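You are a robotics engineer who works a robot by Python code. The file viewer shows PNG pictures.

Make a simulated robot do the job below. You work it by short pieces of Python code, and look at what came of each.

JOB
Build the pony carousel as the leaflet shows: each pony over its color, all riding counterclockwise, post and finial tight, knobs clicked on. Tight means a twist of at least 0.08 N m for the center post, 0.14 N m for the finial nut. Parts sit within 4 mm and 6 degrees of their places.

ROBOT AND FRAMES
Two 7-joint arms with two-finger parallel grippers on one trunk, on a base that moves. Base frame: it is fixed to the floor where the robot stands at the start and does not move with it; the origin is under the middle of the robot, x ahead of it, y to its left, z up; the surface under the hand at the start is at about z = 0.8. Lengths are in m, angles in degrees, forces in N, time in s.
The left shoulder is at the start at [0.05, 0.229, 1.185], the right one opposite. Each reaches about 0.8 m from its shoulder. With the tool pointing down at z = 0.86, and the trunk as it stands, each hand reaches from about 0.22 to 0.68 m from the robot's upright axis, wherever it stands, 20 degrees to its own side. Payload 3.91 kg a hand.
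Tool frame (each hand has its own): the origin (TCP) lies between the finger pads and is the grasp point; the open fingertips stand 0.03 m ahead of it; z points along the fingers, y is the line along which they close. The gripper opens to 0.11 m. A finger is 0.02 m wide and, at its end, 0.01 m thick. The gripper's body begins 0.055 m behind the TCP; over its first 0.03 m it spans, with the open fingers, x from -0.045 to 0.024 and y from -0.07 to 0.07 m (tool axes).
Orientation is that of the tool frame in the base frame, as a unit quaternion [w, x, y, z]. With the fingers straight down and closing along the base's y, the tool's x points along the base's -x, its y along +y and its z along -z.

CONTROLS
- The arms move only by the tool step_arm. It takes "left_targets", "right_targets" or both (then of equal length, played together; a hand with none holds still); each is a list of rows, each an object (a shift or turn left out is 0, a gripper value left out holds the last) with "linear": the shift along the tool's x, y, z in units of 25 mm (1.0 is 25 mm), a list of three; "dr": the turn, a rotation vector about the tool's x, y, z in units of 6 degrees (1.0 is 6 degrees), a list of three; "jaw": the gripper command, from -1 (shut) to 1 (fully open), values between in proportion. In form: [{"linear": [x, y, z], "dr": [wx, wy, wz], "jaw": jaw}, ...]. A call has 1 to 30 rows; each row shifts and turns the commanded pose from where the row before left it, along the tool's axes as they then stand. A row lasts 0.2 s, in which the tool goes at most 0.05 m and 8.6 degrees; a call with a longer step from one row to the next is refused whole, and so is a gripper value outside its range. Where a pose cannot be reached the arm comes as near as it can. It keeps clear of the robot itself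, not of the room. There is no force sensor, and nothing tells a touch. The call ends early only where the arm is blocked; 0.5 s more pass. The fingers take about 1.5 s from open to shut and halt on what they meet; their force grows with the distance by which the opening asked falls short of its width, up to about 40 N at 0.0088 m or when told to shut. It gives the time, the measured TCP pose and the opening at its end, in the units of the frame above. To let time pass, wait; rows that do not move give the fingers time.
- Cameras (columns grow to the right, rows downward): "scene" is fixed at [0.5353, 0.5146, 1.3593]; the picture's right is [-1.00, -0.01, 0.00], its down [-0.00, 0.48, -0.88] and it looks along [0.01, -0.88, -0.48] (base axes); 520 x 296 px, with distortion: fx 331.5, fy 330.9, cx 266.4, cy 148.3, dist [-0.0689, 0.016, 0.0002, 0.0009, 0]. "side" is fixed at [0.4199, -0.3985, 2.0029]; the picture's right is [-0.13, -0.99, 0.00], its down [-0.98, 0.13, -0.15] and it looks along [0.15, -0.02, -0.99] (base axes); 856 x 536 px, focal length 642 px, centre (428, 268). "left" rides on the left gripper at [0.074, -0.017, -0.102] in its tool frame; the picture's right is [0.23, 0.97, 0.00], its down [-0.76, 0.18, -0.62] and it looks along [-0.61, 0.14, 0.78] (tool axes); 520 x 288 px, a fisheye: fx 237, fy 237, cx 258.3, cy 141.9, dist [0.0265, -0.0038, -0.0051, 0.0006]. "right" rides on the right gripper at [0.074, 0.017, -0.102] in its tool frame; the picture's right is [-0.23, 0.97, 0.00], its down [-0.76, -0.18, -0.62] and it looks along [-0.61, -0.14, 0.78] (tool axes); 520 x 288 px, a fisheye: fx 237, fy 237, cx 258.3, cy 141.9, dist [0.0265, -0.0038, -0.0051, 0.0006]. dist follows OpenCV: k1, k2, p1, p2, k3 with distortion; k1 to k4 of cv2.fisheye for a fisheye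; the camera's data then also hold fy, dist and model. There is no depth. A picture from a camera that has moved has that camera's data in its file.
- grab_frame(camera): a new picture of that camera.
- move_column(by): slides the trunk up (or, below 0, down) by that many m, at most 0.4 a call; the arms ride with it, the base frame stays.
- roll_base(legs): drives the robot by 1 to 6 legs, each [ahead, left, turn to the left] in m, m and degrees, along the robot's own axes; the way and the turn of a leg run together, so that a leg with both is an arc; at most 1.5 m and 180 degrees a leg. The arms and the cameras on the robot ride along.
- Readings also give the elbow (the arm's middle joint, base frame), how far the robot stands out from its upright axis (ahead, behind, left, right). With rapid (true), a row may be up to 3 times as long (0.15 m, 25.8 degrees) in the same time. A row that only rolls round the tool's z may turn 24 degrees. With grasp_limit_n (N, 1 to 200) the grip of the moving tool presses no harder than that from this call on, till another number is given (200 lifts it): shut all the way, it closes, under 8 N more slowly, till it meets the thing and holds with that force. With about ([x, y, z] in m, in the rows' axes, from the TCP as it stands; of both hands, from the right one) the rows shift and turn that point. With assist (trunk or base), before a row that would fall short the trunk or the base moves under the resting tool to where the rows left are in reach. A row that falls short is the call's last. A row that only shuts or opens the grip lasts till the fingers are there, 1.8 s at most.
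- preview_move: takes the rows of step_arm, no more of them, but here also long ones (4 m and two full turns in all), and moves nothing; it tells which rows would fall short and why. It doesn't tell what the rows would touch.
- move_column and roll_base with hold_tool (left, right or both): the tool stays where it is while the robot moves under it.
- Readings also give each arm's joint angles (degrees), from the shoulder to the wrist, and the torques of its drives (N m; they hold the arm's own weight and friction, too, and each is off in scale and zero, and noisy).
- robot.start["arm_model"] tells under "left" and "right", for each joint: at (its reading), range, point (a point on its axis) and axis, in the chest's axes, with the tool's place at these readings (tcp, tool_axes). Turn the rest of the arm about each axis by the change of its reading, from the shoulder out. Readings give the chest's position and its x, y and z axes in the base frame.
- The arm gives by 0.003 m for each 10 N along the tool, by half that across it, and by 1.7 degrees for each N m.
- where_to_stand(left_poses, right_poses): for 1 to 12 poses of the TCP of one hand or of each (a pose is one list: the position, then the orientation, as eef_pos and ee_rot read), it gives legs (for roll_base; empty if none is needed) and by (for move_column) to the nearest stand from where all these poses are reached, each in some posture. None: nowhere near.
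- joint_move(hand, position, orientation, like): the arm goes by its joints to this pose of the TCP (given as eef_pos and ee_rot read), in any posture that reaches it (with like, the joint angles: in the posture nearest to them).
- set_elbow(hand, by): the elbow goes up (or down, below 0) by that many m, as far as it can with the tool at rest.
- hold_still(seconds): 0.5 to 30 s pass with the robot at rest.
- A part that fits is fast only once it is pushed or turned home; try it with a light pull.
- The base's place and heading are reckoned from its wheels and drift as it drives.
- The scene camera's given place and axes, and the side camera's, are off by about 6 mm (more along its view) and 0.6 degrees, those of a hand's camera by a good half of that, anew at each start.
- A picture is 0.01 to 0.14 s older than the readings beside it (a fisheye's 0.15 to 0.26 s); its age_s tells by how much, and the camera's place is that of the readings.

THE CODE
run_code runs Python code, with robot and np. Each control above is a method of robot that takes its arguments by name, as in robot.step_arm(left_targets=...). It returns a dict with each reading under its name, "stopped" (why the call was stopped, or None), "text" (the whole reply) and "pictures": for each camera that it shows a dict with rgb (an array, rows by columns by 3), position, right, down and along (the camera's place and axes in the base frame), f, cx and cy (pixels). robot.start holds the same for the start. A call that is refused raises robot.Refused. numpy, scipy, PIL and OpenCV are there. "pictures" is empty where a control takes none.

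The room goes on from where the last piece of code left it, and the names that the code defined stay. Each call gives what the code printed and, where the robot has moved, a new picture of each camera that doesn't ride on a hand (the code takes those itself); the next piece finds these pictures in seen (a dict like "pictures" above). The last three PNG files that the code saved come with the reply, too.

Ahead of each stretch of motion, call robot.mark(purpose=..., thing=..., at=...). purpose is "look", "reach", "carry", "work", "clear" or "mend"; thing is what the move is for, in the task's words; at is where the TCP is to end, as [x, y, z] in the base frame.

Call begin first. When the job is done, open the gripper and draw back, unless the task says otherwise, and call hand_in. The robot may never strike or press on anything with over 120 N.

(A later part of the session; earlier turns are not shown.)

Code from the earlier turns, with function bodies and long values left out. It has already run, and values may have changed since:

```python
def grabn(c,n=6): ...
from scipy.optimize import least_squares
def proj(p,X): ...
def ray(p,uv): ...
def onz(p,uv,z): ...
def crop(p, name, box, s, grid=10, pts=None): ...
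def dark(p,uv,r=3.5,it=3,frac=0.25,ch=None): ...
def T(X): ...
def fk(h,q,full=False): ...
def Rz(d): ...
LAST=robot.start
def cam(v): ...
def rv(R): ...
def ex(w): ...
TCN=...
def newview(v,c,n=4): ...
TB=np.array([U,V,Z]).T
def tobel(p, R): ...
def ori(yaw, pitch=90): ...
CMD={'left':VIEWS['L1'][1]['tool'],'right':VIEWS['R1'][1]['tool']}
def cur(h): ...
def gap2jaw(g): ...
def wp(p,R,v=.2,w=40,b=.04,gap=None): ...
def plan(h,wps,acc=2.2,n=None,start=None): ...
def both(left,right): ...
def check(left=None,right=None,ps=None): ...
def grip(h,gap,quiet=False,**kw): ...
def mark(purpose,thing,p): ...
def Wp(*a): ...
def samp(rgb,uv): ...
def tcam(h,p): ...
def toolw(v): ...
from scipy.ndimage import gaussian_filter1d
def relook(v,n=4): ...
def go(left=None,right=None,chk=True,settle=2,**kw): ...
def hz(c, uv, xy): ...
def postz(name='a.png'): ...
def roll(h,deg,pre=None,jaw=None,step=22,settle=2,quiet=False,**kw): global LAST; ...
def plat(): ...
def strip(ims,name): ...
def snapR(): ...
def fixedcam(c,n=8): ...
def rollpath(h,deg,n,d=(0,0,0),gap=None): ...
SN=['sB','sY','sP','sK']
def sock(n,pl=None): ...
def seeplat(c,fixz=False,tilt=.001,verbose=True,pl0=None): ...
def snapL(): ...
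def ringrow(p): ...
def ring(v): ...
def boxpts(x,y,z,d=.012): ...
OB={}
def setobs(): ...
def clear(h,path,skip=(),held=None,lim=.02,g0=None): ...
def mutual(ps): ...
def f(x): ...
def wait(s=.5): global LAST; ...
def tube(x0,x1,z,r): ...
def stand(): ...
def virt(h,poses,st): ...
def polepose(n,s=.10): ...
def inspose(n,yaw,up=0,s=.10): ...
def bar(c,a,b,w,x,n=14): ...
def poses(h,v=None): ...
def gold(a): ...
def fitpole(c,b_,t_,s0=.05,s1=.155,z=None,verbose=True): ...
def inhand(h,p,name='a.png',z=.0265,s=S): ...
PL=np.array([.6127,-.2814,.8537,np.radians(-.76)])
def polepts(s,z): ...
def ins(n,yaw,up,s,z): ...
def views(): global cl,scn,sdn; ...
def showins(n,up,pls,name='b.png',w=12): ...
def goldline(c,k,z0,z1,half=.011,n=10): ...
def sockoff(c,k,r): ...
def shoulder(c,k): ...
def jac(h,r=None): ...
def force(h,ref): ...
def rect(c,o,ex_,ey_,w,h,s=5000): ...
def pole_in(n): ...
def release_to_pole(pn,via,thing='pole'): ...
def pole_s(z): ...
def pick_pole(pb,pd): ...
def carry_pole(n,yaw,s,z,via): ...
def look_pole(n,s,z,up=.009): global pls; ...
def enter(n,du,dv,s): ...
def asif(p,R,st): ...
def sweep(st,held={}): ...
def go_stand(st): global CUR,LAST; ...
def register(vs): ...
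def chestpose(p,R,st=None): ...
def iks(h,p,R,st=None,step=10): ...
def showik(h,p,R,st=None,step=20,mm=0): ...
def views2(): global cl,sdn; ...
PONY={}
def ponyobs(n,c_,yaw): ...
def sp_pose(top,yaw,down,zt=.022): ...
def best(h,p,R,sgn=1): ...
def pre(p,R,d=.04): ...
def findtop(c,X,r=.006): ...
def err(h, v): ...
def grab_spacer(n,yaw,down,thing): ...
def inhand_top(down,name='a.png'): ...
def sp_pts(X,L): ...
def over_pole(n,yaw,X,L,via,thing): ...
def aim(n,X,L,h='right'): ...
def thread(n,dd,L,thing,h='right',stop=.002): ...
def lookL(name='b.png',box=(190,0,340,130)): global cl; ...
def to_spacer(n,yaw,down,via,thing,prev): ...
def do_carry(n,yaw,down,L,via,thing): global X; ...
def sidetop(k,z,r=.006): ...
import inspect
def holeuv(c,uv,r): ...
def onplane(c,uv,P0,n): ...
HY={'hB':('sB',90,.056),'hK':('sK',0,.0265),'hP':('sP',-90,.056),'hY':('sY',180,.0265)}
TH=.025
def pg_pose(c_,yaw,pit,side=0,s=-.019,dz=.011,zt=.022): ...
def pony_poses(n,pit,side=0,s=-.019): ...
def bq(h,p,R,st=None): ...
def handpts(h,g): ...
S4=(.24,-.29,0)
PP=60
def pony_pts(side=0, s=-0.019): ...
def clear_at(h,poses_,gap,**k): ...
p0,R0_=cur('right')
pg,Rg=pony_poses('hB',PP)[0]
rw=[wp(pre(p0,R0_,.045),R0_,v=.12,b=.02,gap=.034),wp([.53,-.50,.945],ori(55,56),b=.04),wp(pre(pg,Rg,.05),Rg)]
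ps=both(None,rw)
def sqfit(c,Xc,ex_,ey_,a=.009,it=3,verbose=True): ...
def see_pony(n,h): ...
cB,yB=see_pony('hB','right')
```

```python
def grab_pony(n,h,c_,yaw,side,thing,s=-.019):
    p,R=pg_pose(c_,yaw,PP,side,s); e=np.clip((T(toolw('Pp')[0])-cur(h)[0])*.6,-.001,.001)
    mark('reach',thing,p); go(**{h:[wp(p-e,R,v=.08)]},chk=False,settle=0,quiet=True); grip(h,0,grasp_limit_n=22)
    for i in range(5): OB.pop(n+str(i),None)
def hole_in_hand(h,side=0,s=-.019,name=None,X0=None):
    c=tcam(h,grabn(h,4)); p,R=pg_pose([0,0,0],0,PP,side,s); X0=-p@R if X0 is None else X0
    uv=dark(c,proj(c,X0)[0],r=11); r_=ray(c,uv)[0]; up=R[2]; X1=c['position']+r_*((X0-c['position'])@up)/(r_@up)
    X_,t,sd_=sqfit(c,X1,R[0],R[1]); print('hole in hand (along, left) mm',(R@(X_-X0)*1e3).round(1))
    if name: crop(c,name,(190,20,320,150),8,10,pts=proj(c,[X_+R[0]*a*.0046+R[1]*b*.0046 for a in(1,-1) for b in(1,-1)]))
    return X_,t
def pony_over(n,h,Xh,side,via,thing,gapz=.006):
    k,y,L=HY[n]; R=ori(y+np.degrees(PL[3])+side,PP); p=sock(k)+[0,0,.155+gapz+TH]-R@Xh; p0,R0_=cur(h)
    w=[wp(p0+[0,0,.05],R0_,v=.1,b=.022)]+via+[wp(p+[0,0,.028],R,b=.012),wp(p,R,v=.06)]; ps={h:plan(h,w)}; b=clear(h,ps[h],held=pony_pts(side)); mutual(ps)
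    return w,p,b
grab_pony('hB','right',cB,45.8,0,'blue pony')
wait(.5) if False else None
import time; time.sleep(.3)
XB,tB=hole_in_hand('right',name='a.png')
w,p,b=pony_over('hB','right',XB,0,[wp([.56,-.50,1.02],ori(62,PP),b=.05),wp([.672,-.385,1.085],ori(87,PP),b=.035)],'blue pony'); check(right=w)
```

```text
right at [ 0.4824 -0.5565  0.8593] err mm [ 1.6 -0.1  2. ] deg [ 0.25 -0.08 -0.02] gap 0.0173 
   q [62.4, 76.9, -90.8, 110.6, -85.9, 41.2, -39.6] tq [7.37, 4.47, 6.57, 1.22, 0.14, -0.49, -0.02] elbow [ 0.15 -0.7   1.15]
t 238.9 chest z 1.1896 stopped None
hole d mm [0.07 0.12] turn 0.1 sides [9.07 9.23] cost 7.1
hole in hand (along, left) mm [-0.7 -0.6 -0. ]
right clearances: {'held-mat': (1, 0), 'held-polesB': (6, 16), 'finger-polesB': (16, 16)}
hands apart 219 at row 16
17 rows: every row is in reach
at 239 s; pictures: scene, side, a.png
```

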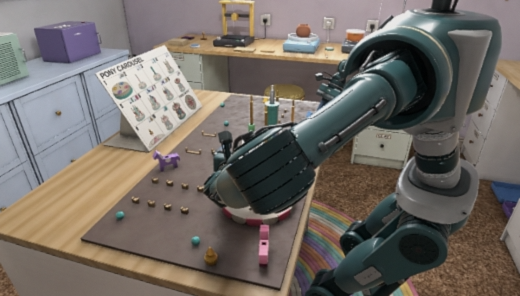

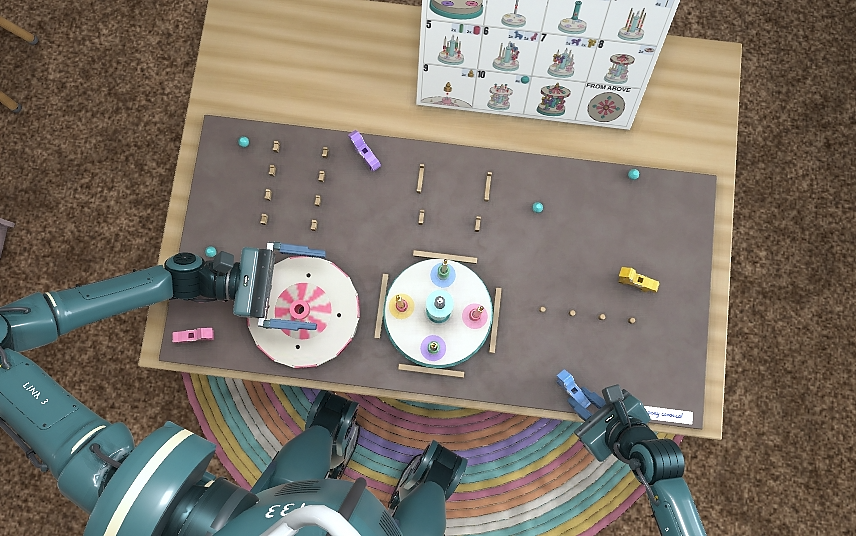

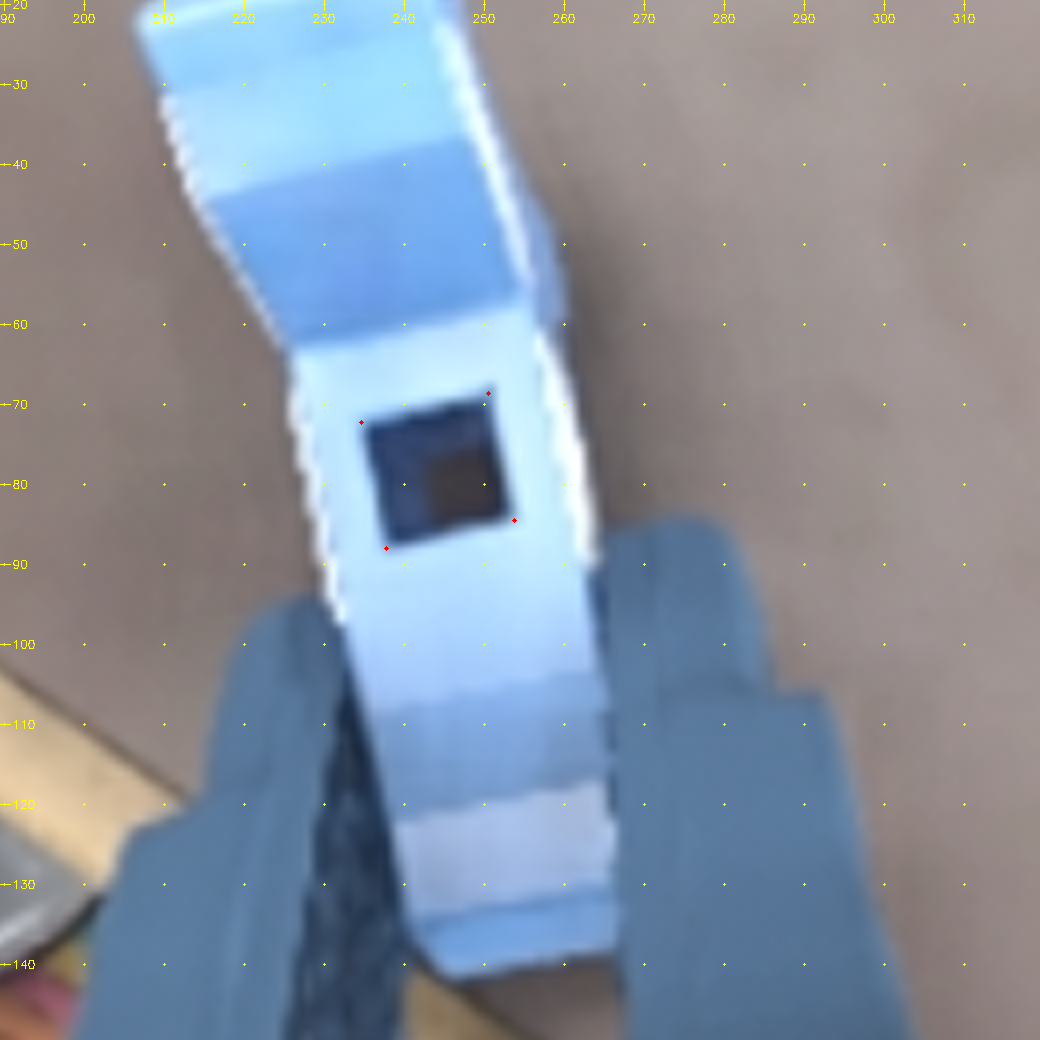

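```python
mark('carry','blue pony',p); go(right=w,chk=False)
def pony_aim(n,h,side,X0,ztip=.155):
    k,y,L=HY[n]; Xh,t=hole_in_hand(h,side,X0=X0); newview('Pq',h,5); c=cam('Pq'); pl=seeplat(c); poses(h,'Pq'); P_,R=toolw('Pq'); top=T(P_+R@Xh)
    if pl is None: pl=PL
    kk=sock(k,pl); d=kk-top; print('pole minus hole',(d[:2]*1e3).round(1),'belly above tip',round((top[2]-TH-pl[2]-.155)*1e3,1))
    Q=Rz(y+np.degrees(PL[3])); u=proj(c,TB@top)[0].round().astype(int)
    pts=[top+Q@[a*.0046,b*.0046,-z] for a in(1,-1) for b in(1,-1) for z in(0,TH)]+[np.r_[top[:2],pl[2]+ztip]]
    crop(c,'a.png',(u[0]-18,u[1]-18,u[0]+22,u[1]+22),24,5,pts=proj(c,Wp(*pts)))
    crop(c,'b.png',(110,0,390,200),4,20,pts=proj(c,Wp(*([sock(m,pl)+[0,0,z] for m in SN for z in(0,.135,.155)]+[pl[:3]+[0,0,.194]]))))
    s_=fixedcam('side',6); u=proj(s_,TB@top)[0].round().astype(int)
    crop(s_,'c.png',(u[0]-30,u[1]-25,u[0]+30,u[1]+25),14,5,pts=proj(s_,Wp(*[sock(k)+Q@[a*.0046,b*.0046,top[2]-PL[2]] for a in(1,-1) for b in(1,-1)])))
    return Xh,d,top,c
XB,dd,top,c=pony_aim('hB','right',0,XB)
```

```text
right at [ 0.682  -0.3107  1.0487] err mm [4.4 0.8 0.9] deg [ 0.2  -0.09 -0.21] gap 0.0173 
   q [87.7, 20.1, -81.1, 74.9, -70.2, 79.0, -54.2] tq [17.24, 0.61, 8.13, 0.47, 0.33, -0.27, 0.03] elbow [ 0.43 -0.57  1.17]
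t 242.8 chest z 1.1873 stopped None
hole d mm [-0.56 -0.61] turn -0.4 sides [9.26 9.29] cost 35.3
hole in hand (along, left) mm [-0.1  0.   0. ]
plat [ 0.6133 -0.2791  0.8537] turn -0.77 d mm [0.6 2.3 0. ] sd [1.6 1.  3. ] ['sY'] cost 0.0
right {'read': [4.4, 0.8, 0.9], 'fk': [3.7, 0.6, 2.7], 'cam': [2.8, 0.4, 1.4]} [ 0.6776 -0.3115  1.0478]
pole minus hole [-3.5  1.7] belly above tip 7.1
at 243 s; pictures: scene, side, a.png, b.png, c.png
```

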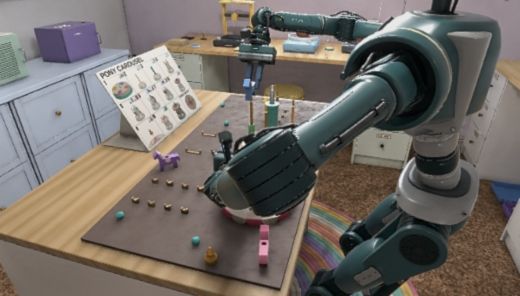

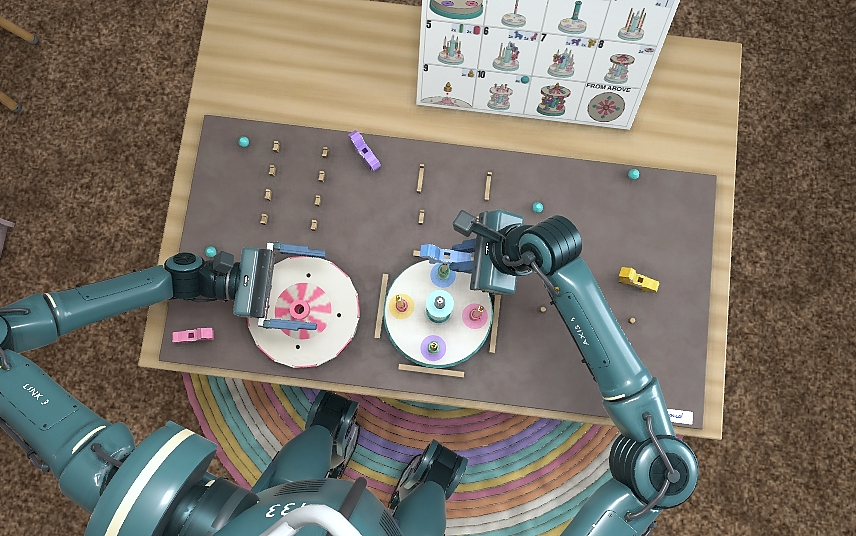

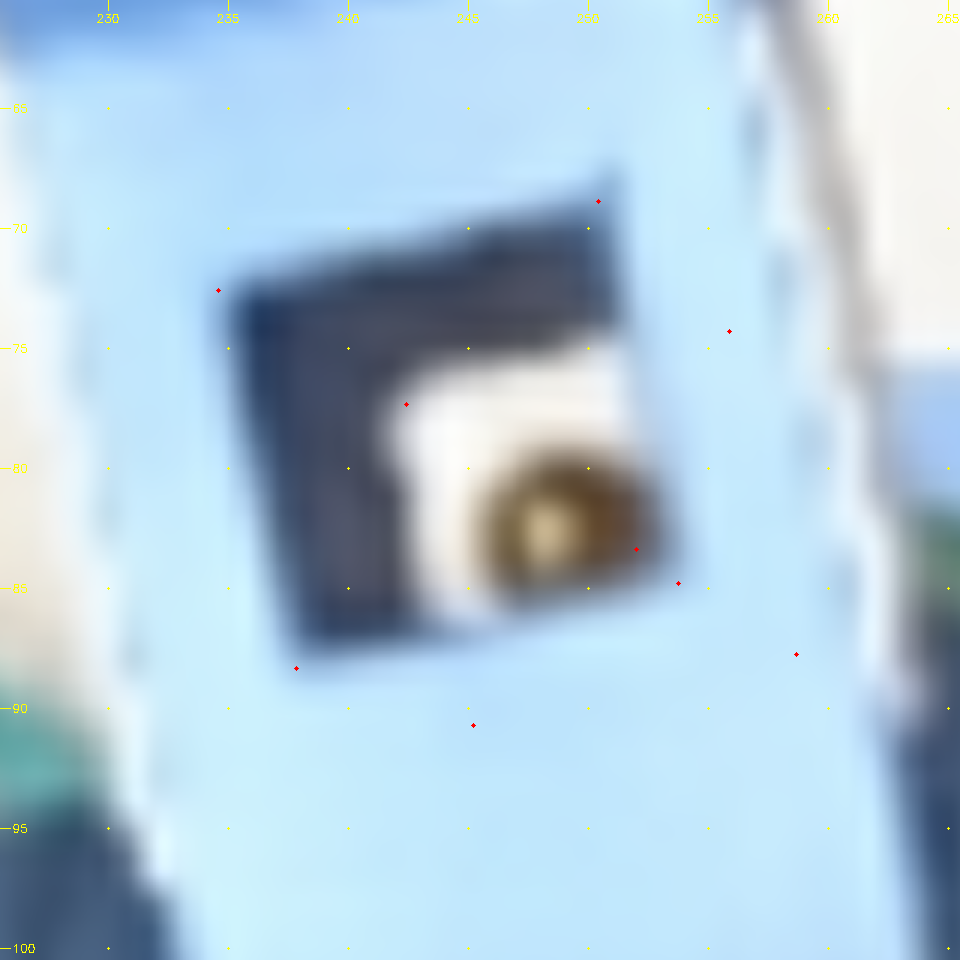

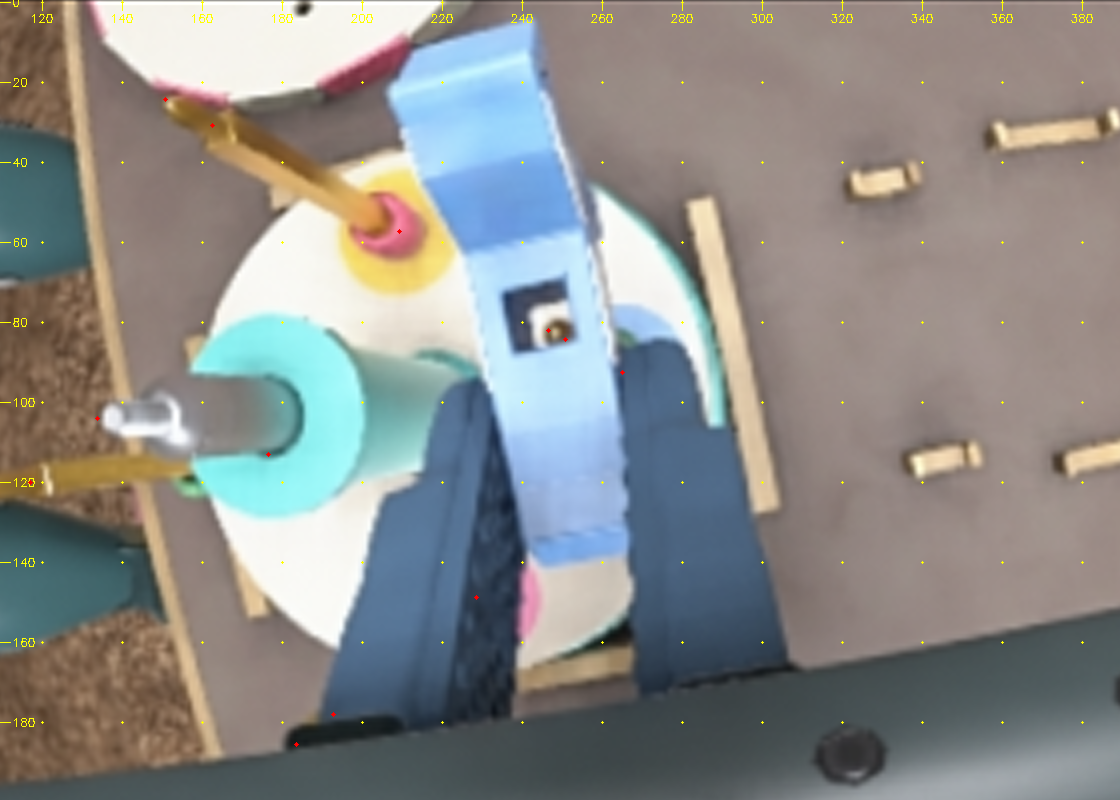

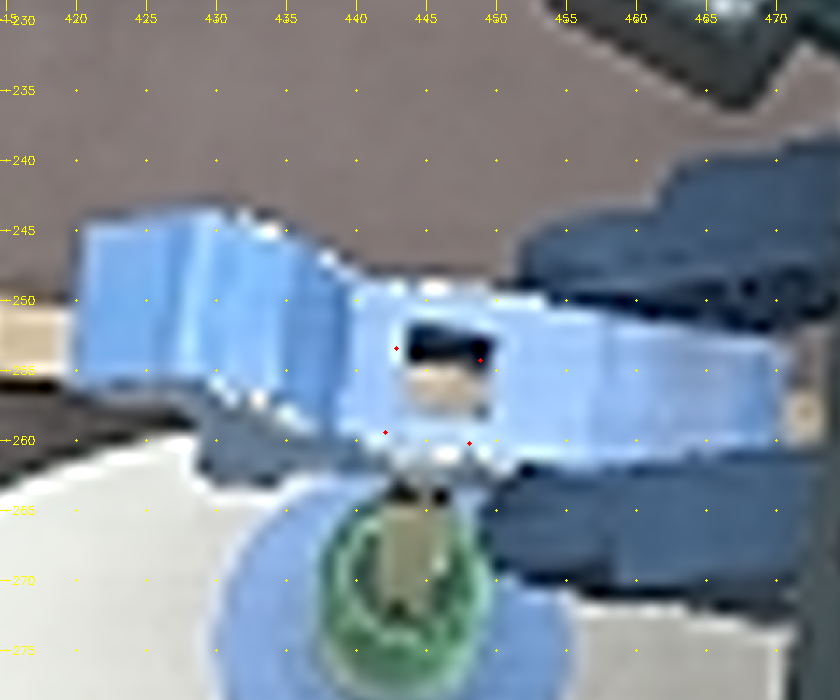

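```python
def tipoff(c,uv,top,z):
    X_=T(onz(c,uv,z)[0]); print('tip minus hole',((X_-top)[:2]*1e3).round(2)); return (X_-top)[:2]
tipoff(c,(248.3,82.4),top,PL[2]+.155)
p,R=cur('right'); mark('carry','blue pony',pony_poses('hB',PP)[2][0])
go(right=[wp(p+[-.0025,.0012,-.004],R,v=.03)],chk=False)
XB,dd,top,c=pony_aim('hB','right',0,XB)
```

```text
tip minus hole [-2.38  1.29]
right at [ 0.6762 -0.3117  1.0457] err mm [ 1.1 -1.4  1.9] deg [ 0.16 -0.15 -0.32] gap 0.0173 
   q [87.3, 20.8, -81.3, 76.2, -70.4, 78.5, -53.6] tq [16.62, -0.02, 8.34, 0.3, 0.35, -0.31, -0.02] elbow [ 0.43 -0.57  1.17]
t 243.7 chest z 1.1873 stopped None
hole d mm [-1.22 -1.17] turn -1.9 sides [9.62 9.35] cost 25.3
hole in hand (along, left) mm [-0.2 -0.  -0. ]
plat [ 0.6121 -0.2801  0.8537] turn -0.75 d mm [-0.6  1.3  0. ] sd [1.6 1.  3. ] ['sY'] cost 0.0
right {'read': [1.1, -1.4, 1.9], 'fk': [2.2, -1.0, 2.8], 'cam': [2.9, -2.7, 1.4]} [ 0.6751 -0.3103  1.0438]
pole minus hole [0.1 2.2] belly above tip 3.8
at 244 s; pictures: scene, side, a.png, b.png, c.png
```

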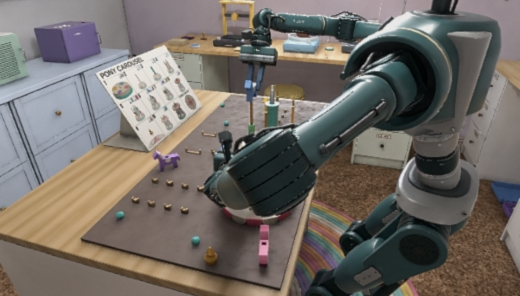

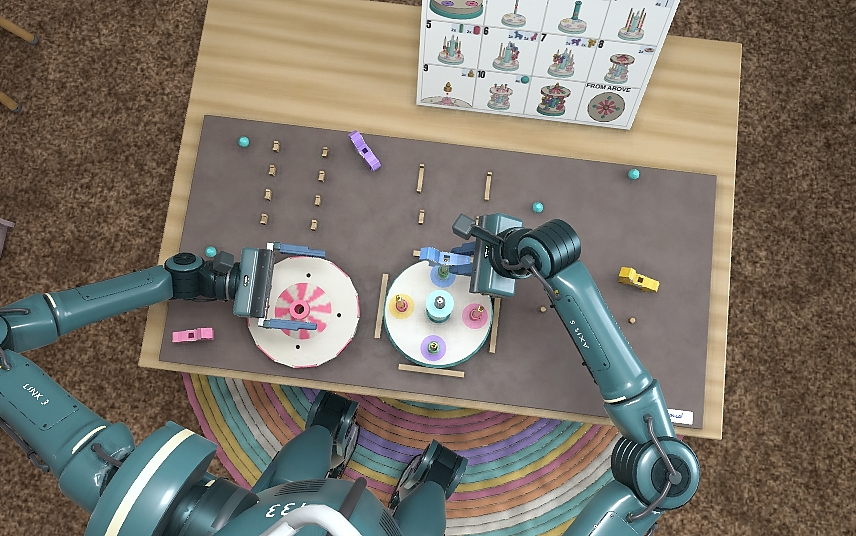

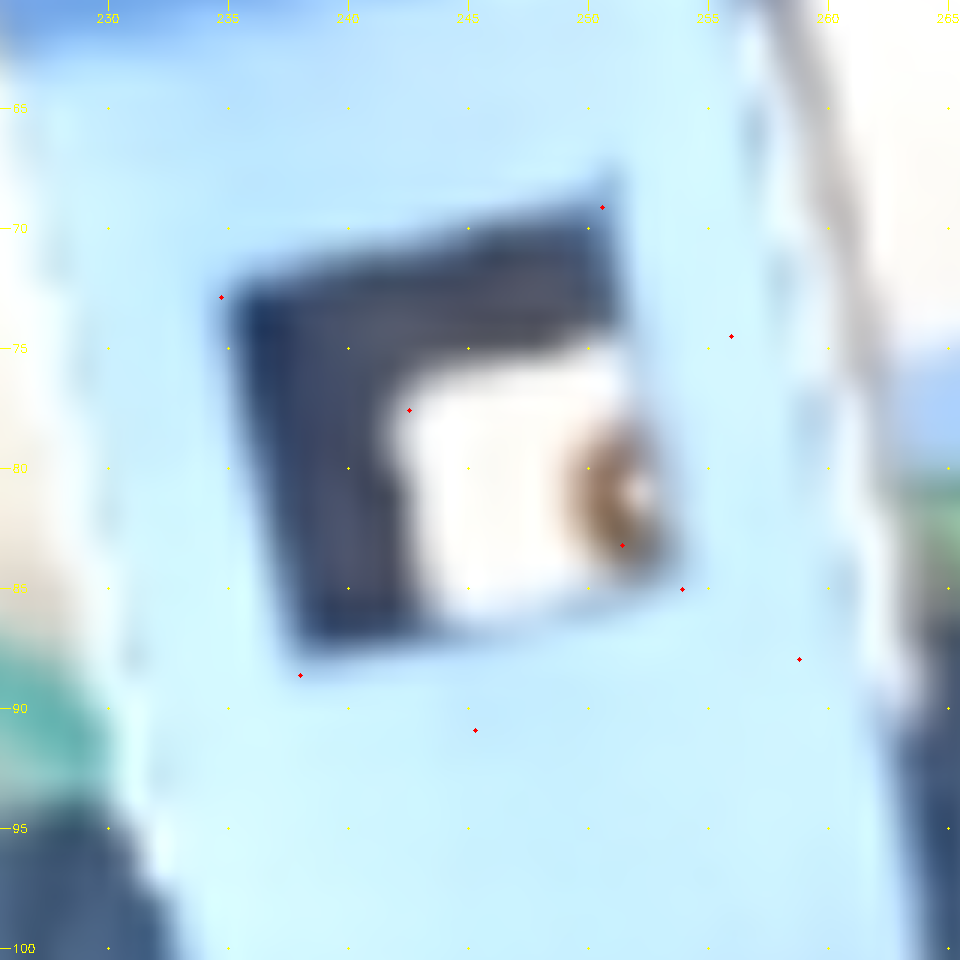

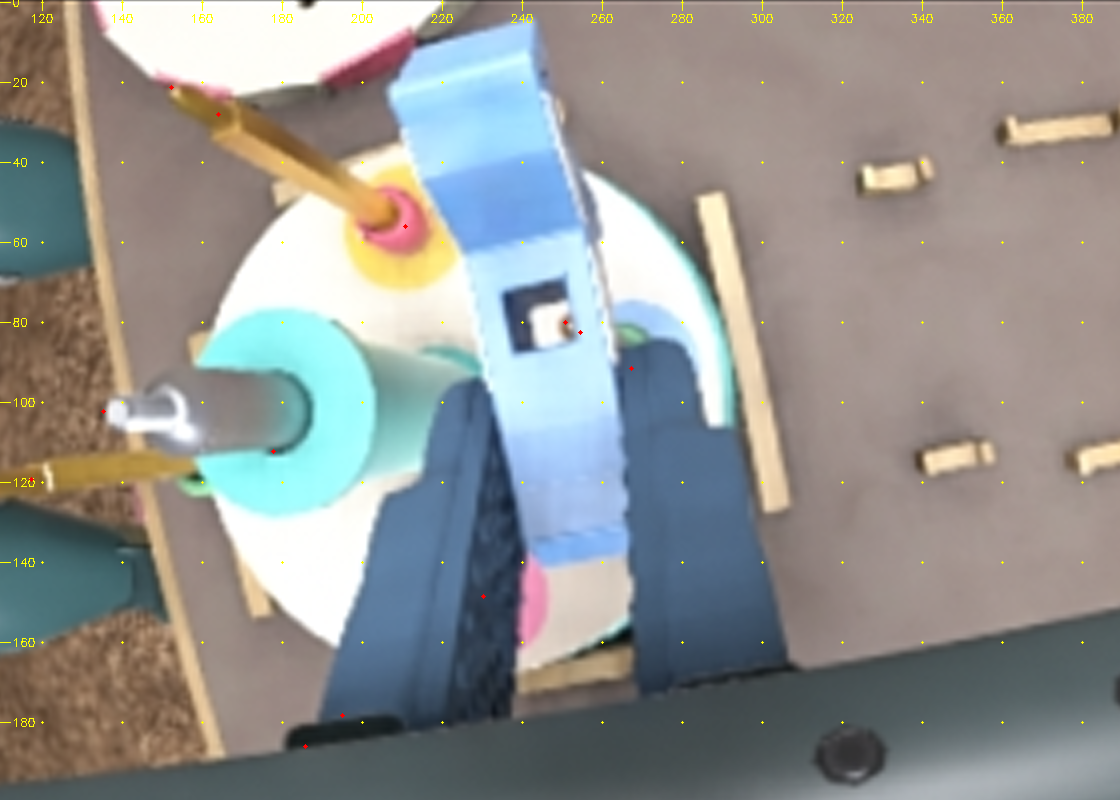

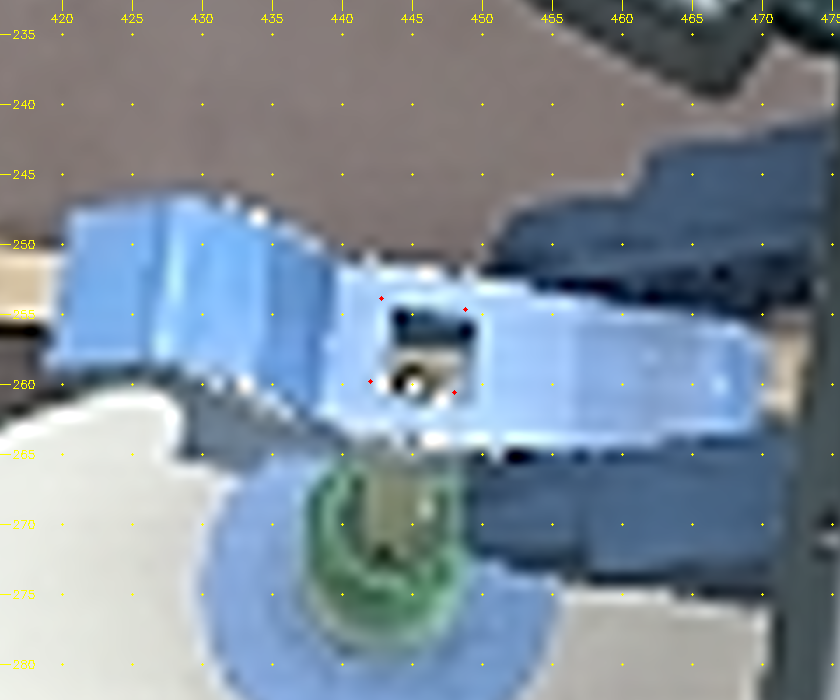

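```python
ref=LAST; p,R=cur('right'); d=np.array([.0004,.0011,0])
go(right=[wp(p+d+[0,0,-.003],R,v=.03,b=.001),wp(p+d+[0,0,-.020],R,v=.035)],chk=False); print(force('right',ref))
XB0=XB.copy()
def pony_look(n,h,side,Xh):
    k,y,L=HY[n]; newview('Pq',h,5); c=cam('Pq'); poses(h,'Pq'); P_,R=toolw('Pq'); top=T(P_+R@Xh); print('belly above shoulder',round((top[2]-TH-PL[2]-.135)*1e3,1))
    Q=Rz(y+np.degrees(PL[3])); u=proj(c,TB@top)[0].round().astype(int)
    pts=[top+Q@[a*.0046,b*.0046,0] for a in(1,-1) for b in(1,-1)]+[np.r_[top[:2],PL[2]+.155]]+[np.r_[top[:2]+.0025*np.array([np.cos(a),np.sin(a)]),PL[2]+.1525] for a in np.linspace(0,6.283,12,endpoint=False)]
    crop(c,'a.png',(u[0]-18,u[1]-18,u[0]+22,u[1]+22),24,5,pts=proj(c,Wp(*pts)))
    s_=fixedcam('side',6); u=proj(s_,TB@top)[0].round().astype(int)
    crop(s_,'c.png',(u[0]-30,u[1]-25,u[0]+30,u[1]+25),14,5,pts=proj(s_,Wp(*[sock(k)+Q@[a*.0046,b*.0046,top[2]-PL[2]] for a in(1,-1) for b in(1,-1)])))
    return top,c
p_,R_=pg_pose([0,0,0],0,PP,0); XB=-p_@R_+R_[0]*-.0007+R_[1]*-.0006
top,c=pony_look('hB','right',0,XB)
```

```text
right at [ 0.6753 -0.3096  1.025 ] err mm [-0.2 -0.4  1.2] deg [ 0.2  -0.09 -0.21] gap 0.0173 
   q [85.4, 20.9, -82.1, 76.9, -71.7, 76.6, -54.0] tq [16.81, 0.72, 8.37, 0.59, 0.34, -0.3, 0.02] elbow [ 0.43 -0.57  1.16]
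t 245.0 chest z 1.1873 stopped None
[ 0.2  0.4 -0.5]
right {'read': [-0.2, -0.4, 1.2], 'fk': [0.5, 0.5, 2.9], 'cam': [0.4, -1.6, 0.9]} [ 0.6755 -0.3092  1.0238]
belly above shoulder 3.2
at 245 s; pictures: scene, side, a.png, c.png
```

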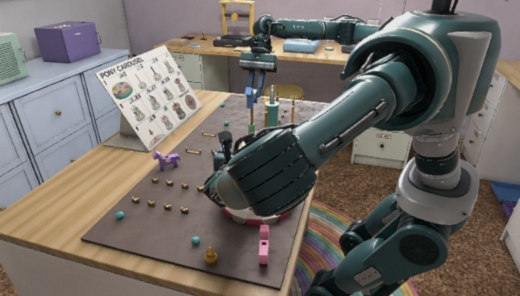

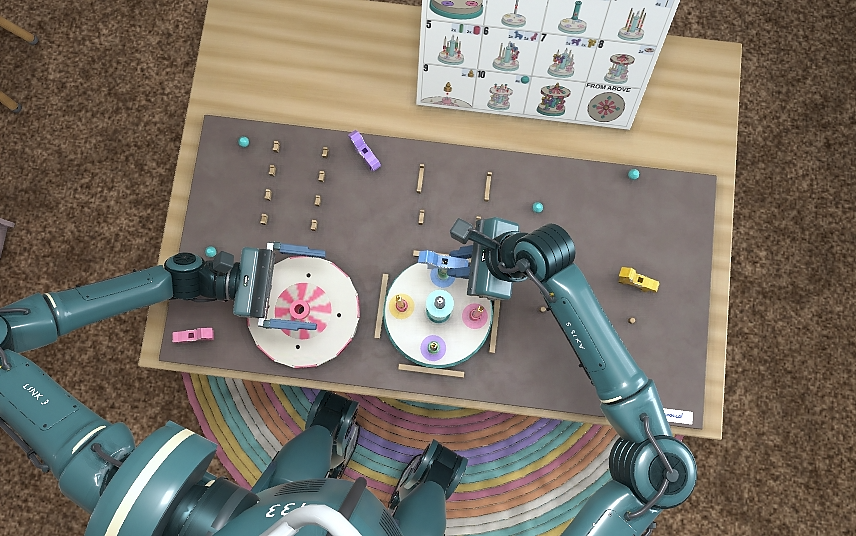

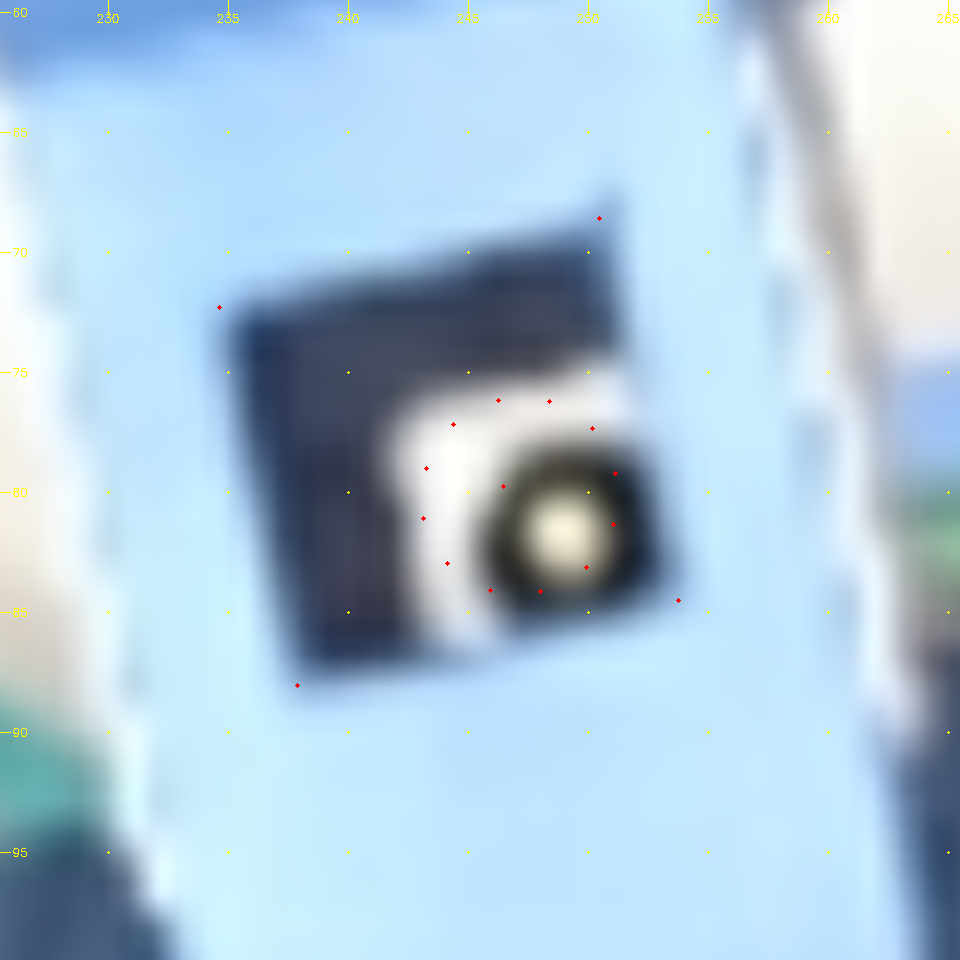

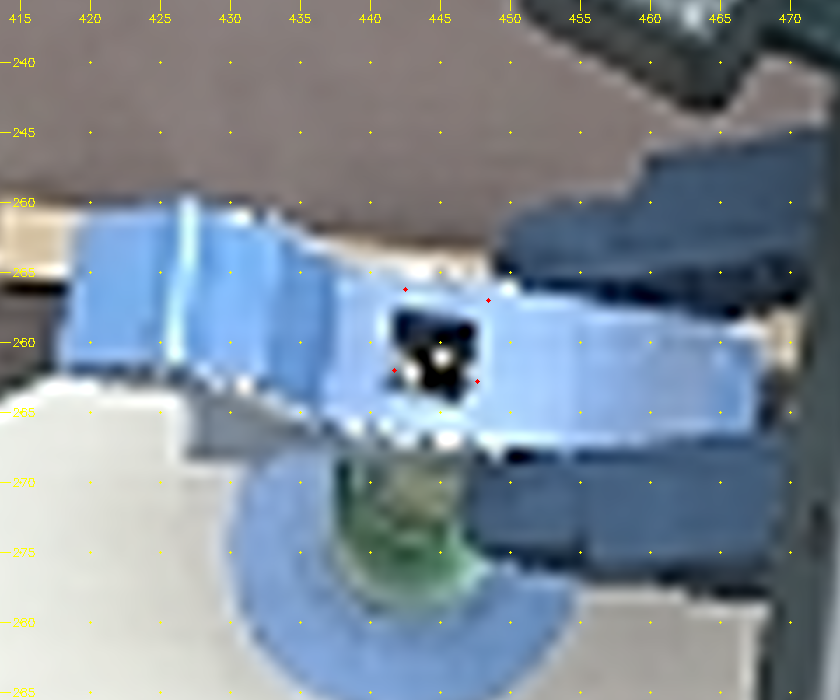

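```python
def pony_down(n,h,d,thing,Xh,stop=.0015):
    k,y,L=HY[n]; ref=LAST; p,R=cur(h); p=p+[d[0],d[1],0]; zb=PL[2]+L+TH+stop-(R@Xh)[2]-.0008
    mark('carry',thing,[p[0],p[1],zb])
    go(**{h:[wp(p-[0,0,.001],R,v=.01,b=.0005),wp(p-[0,0,.010],R,v=.02)]},chk=False,settle=1,quiet=True)
    o=poses(h); F=force(h,ref); e=(o['read'][2]+o['fk'][2])/2-o['cmd'][2]; print('F',F)
    if e>.004 or F[2]>4: print('caught'); return False
    go(**{h:[wp([p[0],p[1],zb+.03],R,v=.06,b=.005),wp([p[0],p[1],zb],R,v=.03)]},settle=1); print('F',force(h,ref)); poses(h); return True
ok=pony_down('hB','right',(.0010,-.0010),'blue pony',XB)
newview('Pq','right',3); crop(cam('Pq'),'a.png',(110,0,390,200),4,20); lookL('b.png',(170,0,300,110))
```

```text
right {'read': [-0.1, 0.5, 1.5], 'fk': [0.5, 0.1, 2.6]} [ 0.6765 -0.3102  1.0138]
F [-0.5 -1.   1. ]
10 rows: every row is in reach
right at [ 0.6767 -0.3107  0.9456] err mm [ 0.2 -0.4  2.1] deg [ 0.16 -0.15 -0.32] gap 0.0173 
   q [77.8, 20.2, -84.9, 74.3, -75.9, 70.5, -58.7] tq [16.59, -0.31, 8.09, 1.24, 0.31, -0.38, 0.01] elbow [ 0.42 -0.56  1.13]
t 248.4 chest z 1.1873 stopped None
F [-0.3 -1.3  1.3]
right {'read': [0.2, -0.4, 2.1], 'fk': [1.5, -0.0, 2.5]} [ 0.6765 -0.3102  0.9435]
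at 248 s; pictures: scene, side, a.png, b.png
```

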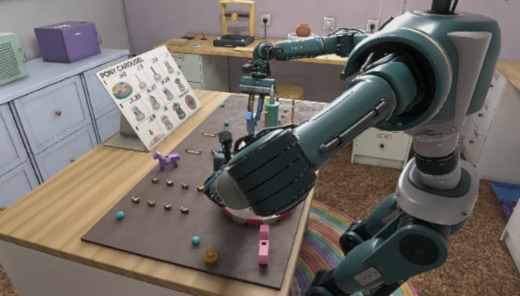

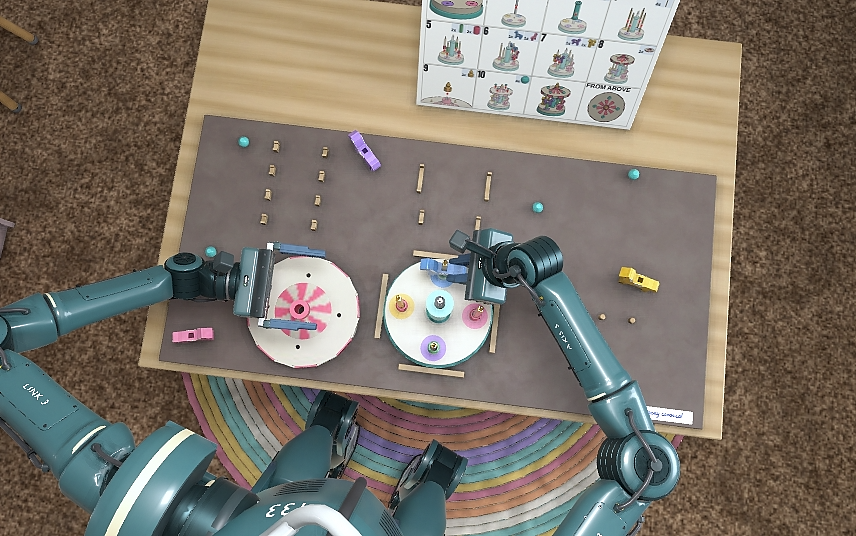

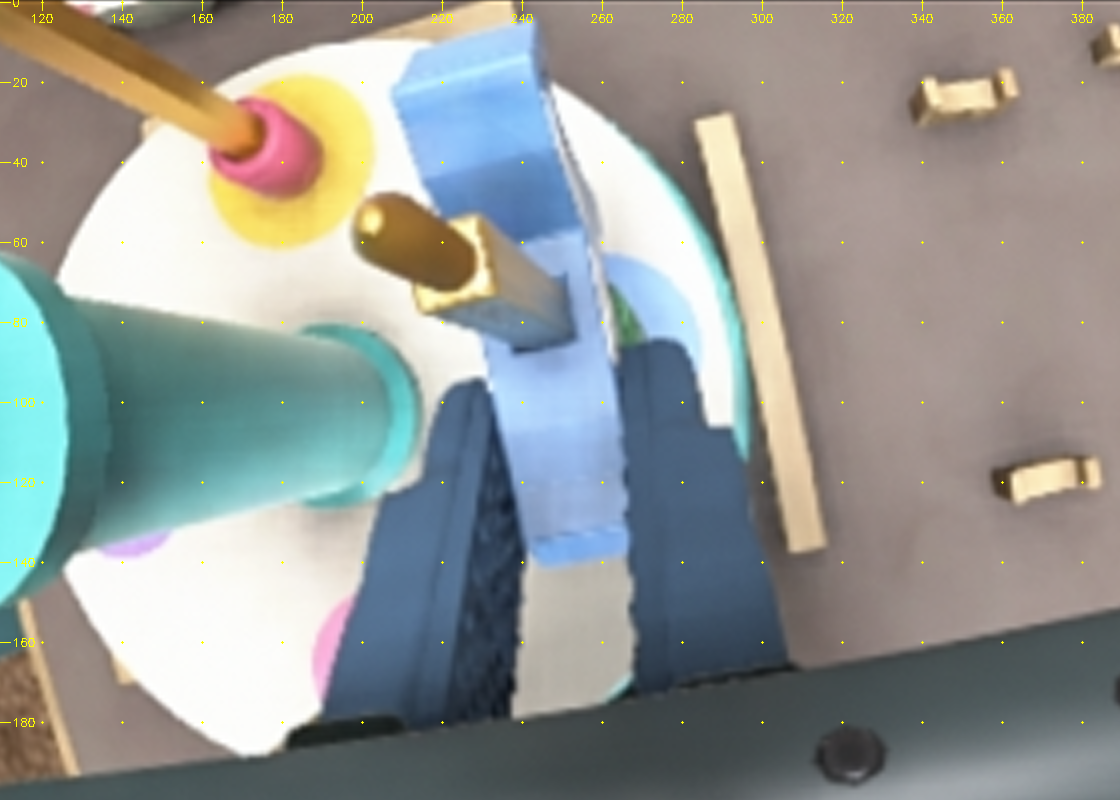

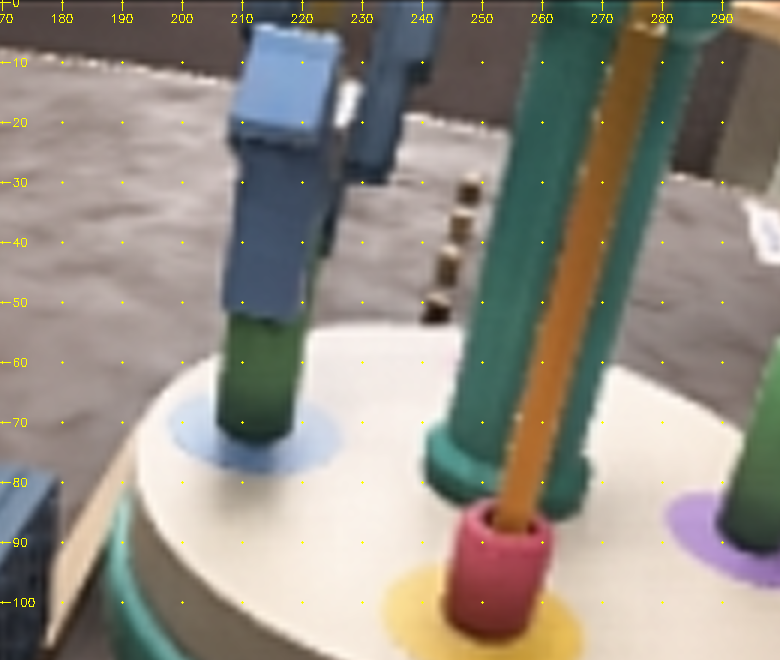

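```python
Lb=cam('Lo')
p0,R0_=cur('right'); ponyobs('hB',sock('sB')+[0,0,.081],89.2)
rw=[wp(pre(p0,R0_,.075),R0_,v=.12,b=.025,gap=.032),wp([.675,-.43,1.03],ori(75,60),b=.04),wp([.62,-.63,1.0],ori(5,62))]
ps=both(None,rw); b=clear('right',ps['right']); assert check(ps=ps)
mark('clear','blue pony',rw[-1]['p']); grip('right',.032,quiet=True); go(right=rw,chk=False)
lookL('b.png',(170,0,300,110))
pg,Rg=pony_poses('hK',PP)[0]; showik('left',pre(pg,Rg,.05),Rg,step=10,mm=5); print(LAST['left_joint angles'],T(LAST['left_elbow']))
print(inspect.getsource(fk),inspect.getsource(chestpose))
```

```text
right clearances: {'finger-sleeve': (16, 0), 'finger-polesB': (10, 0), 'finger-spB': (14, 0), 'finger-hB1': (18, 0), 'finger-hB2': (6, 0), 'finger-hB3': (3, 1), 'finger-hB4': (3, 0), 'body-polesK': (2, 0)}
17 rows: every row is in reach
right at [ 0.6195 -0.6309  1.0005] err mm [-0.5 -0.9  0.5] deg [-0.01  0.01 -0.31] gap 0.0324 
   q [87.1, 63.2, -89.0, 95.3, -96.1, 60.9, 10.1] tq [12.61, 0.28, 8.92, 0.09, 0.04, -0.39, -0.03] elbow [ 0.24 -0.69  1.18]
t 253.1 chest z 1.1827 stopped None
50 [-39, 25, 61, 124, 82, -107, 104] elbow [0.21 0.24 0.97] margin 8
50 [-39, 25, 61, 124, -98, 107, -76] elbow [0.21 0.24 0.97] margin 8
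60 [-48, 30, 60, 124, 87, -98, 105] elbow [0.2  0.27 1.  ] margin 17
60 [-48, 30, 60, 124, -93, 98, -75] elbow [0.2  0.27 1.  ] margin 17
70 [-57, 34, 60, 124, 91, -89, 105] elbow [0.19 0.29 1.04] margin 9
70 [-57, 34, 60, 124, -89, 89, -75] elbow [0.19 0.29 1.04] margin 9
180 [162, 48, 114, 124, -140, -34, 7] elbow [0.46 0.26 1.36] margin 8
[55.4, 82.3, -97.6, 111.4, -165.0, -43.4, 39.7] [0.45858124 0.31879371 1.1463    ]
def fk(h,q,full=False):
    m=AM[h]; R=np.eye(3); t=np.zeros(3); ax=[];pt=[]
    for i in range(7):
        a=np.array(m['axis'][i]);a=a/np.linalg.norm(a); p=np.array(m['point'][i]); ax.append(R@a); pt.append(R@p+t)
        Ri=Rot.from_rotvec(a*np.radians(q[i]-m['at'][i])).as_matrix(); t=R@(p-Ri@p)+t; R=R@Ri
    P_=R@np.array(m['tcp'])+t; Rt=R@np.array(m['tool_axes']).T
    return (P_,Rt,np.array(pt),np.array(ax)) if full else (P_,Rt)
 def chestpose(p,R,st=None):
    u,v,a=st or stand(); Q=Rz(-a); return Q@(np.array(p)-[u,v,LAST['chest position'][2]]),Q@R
at 253 s; pictures: scene, side, b.png
```

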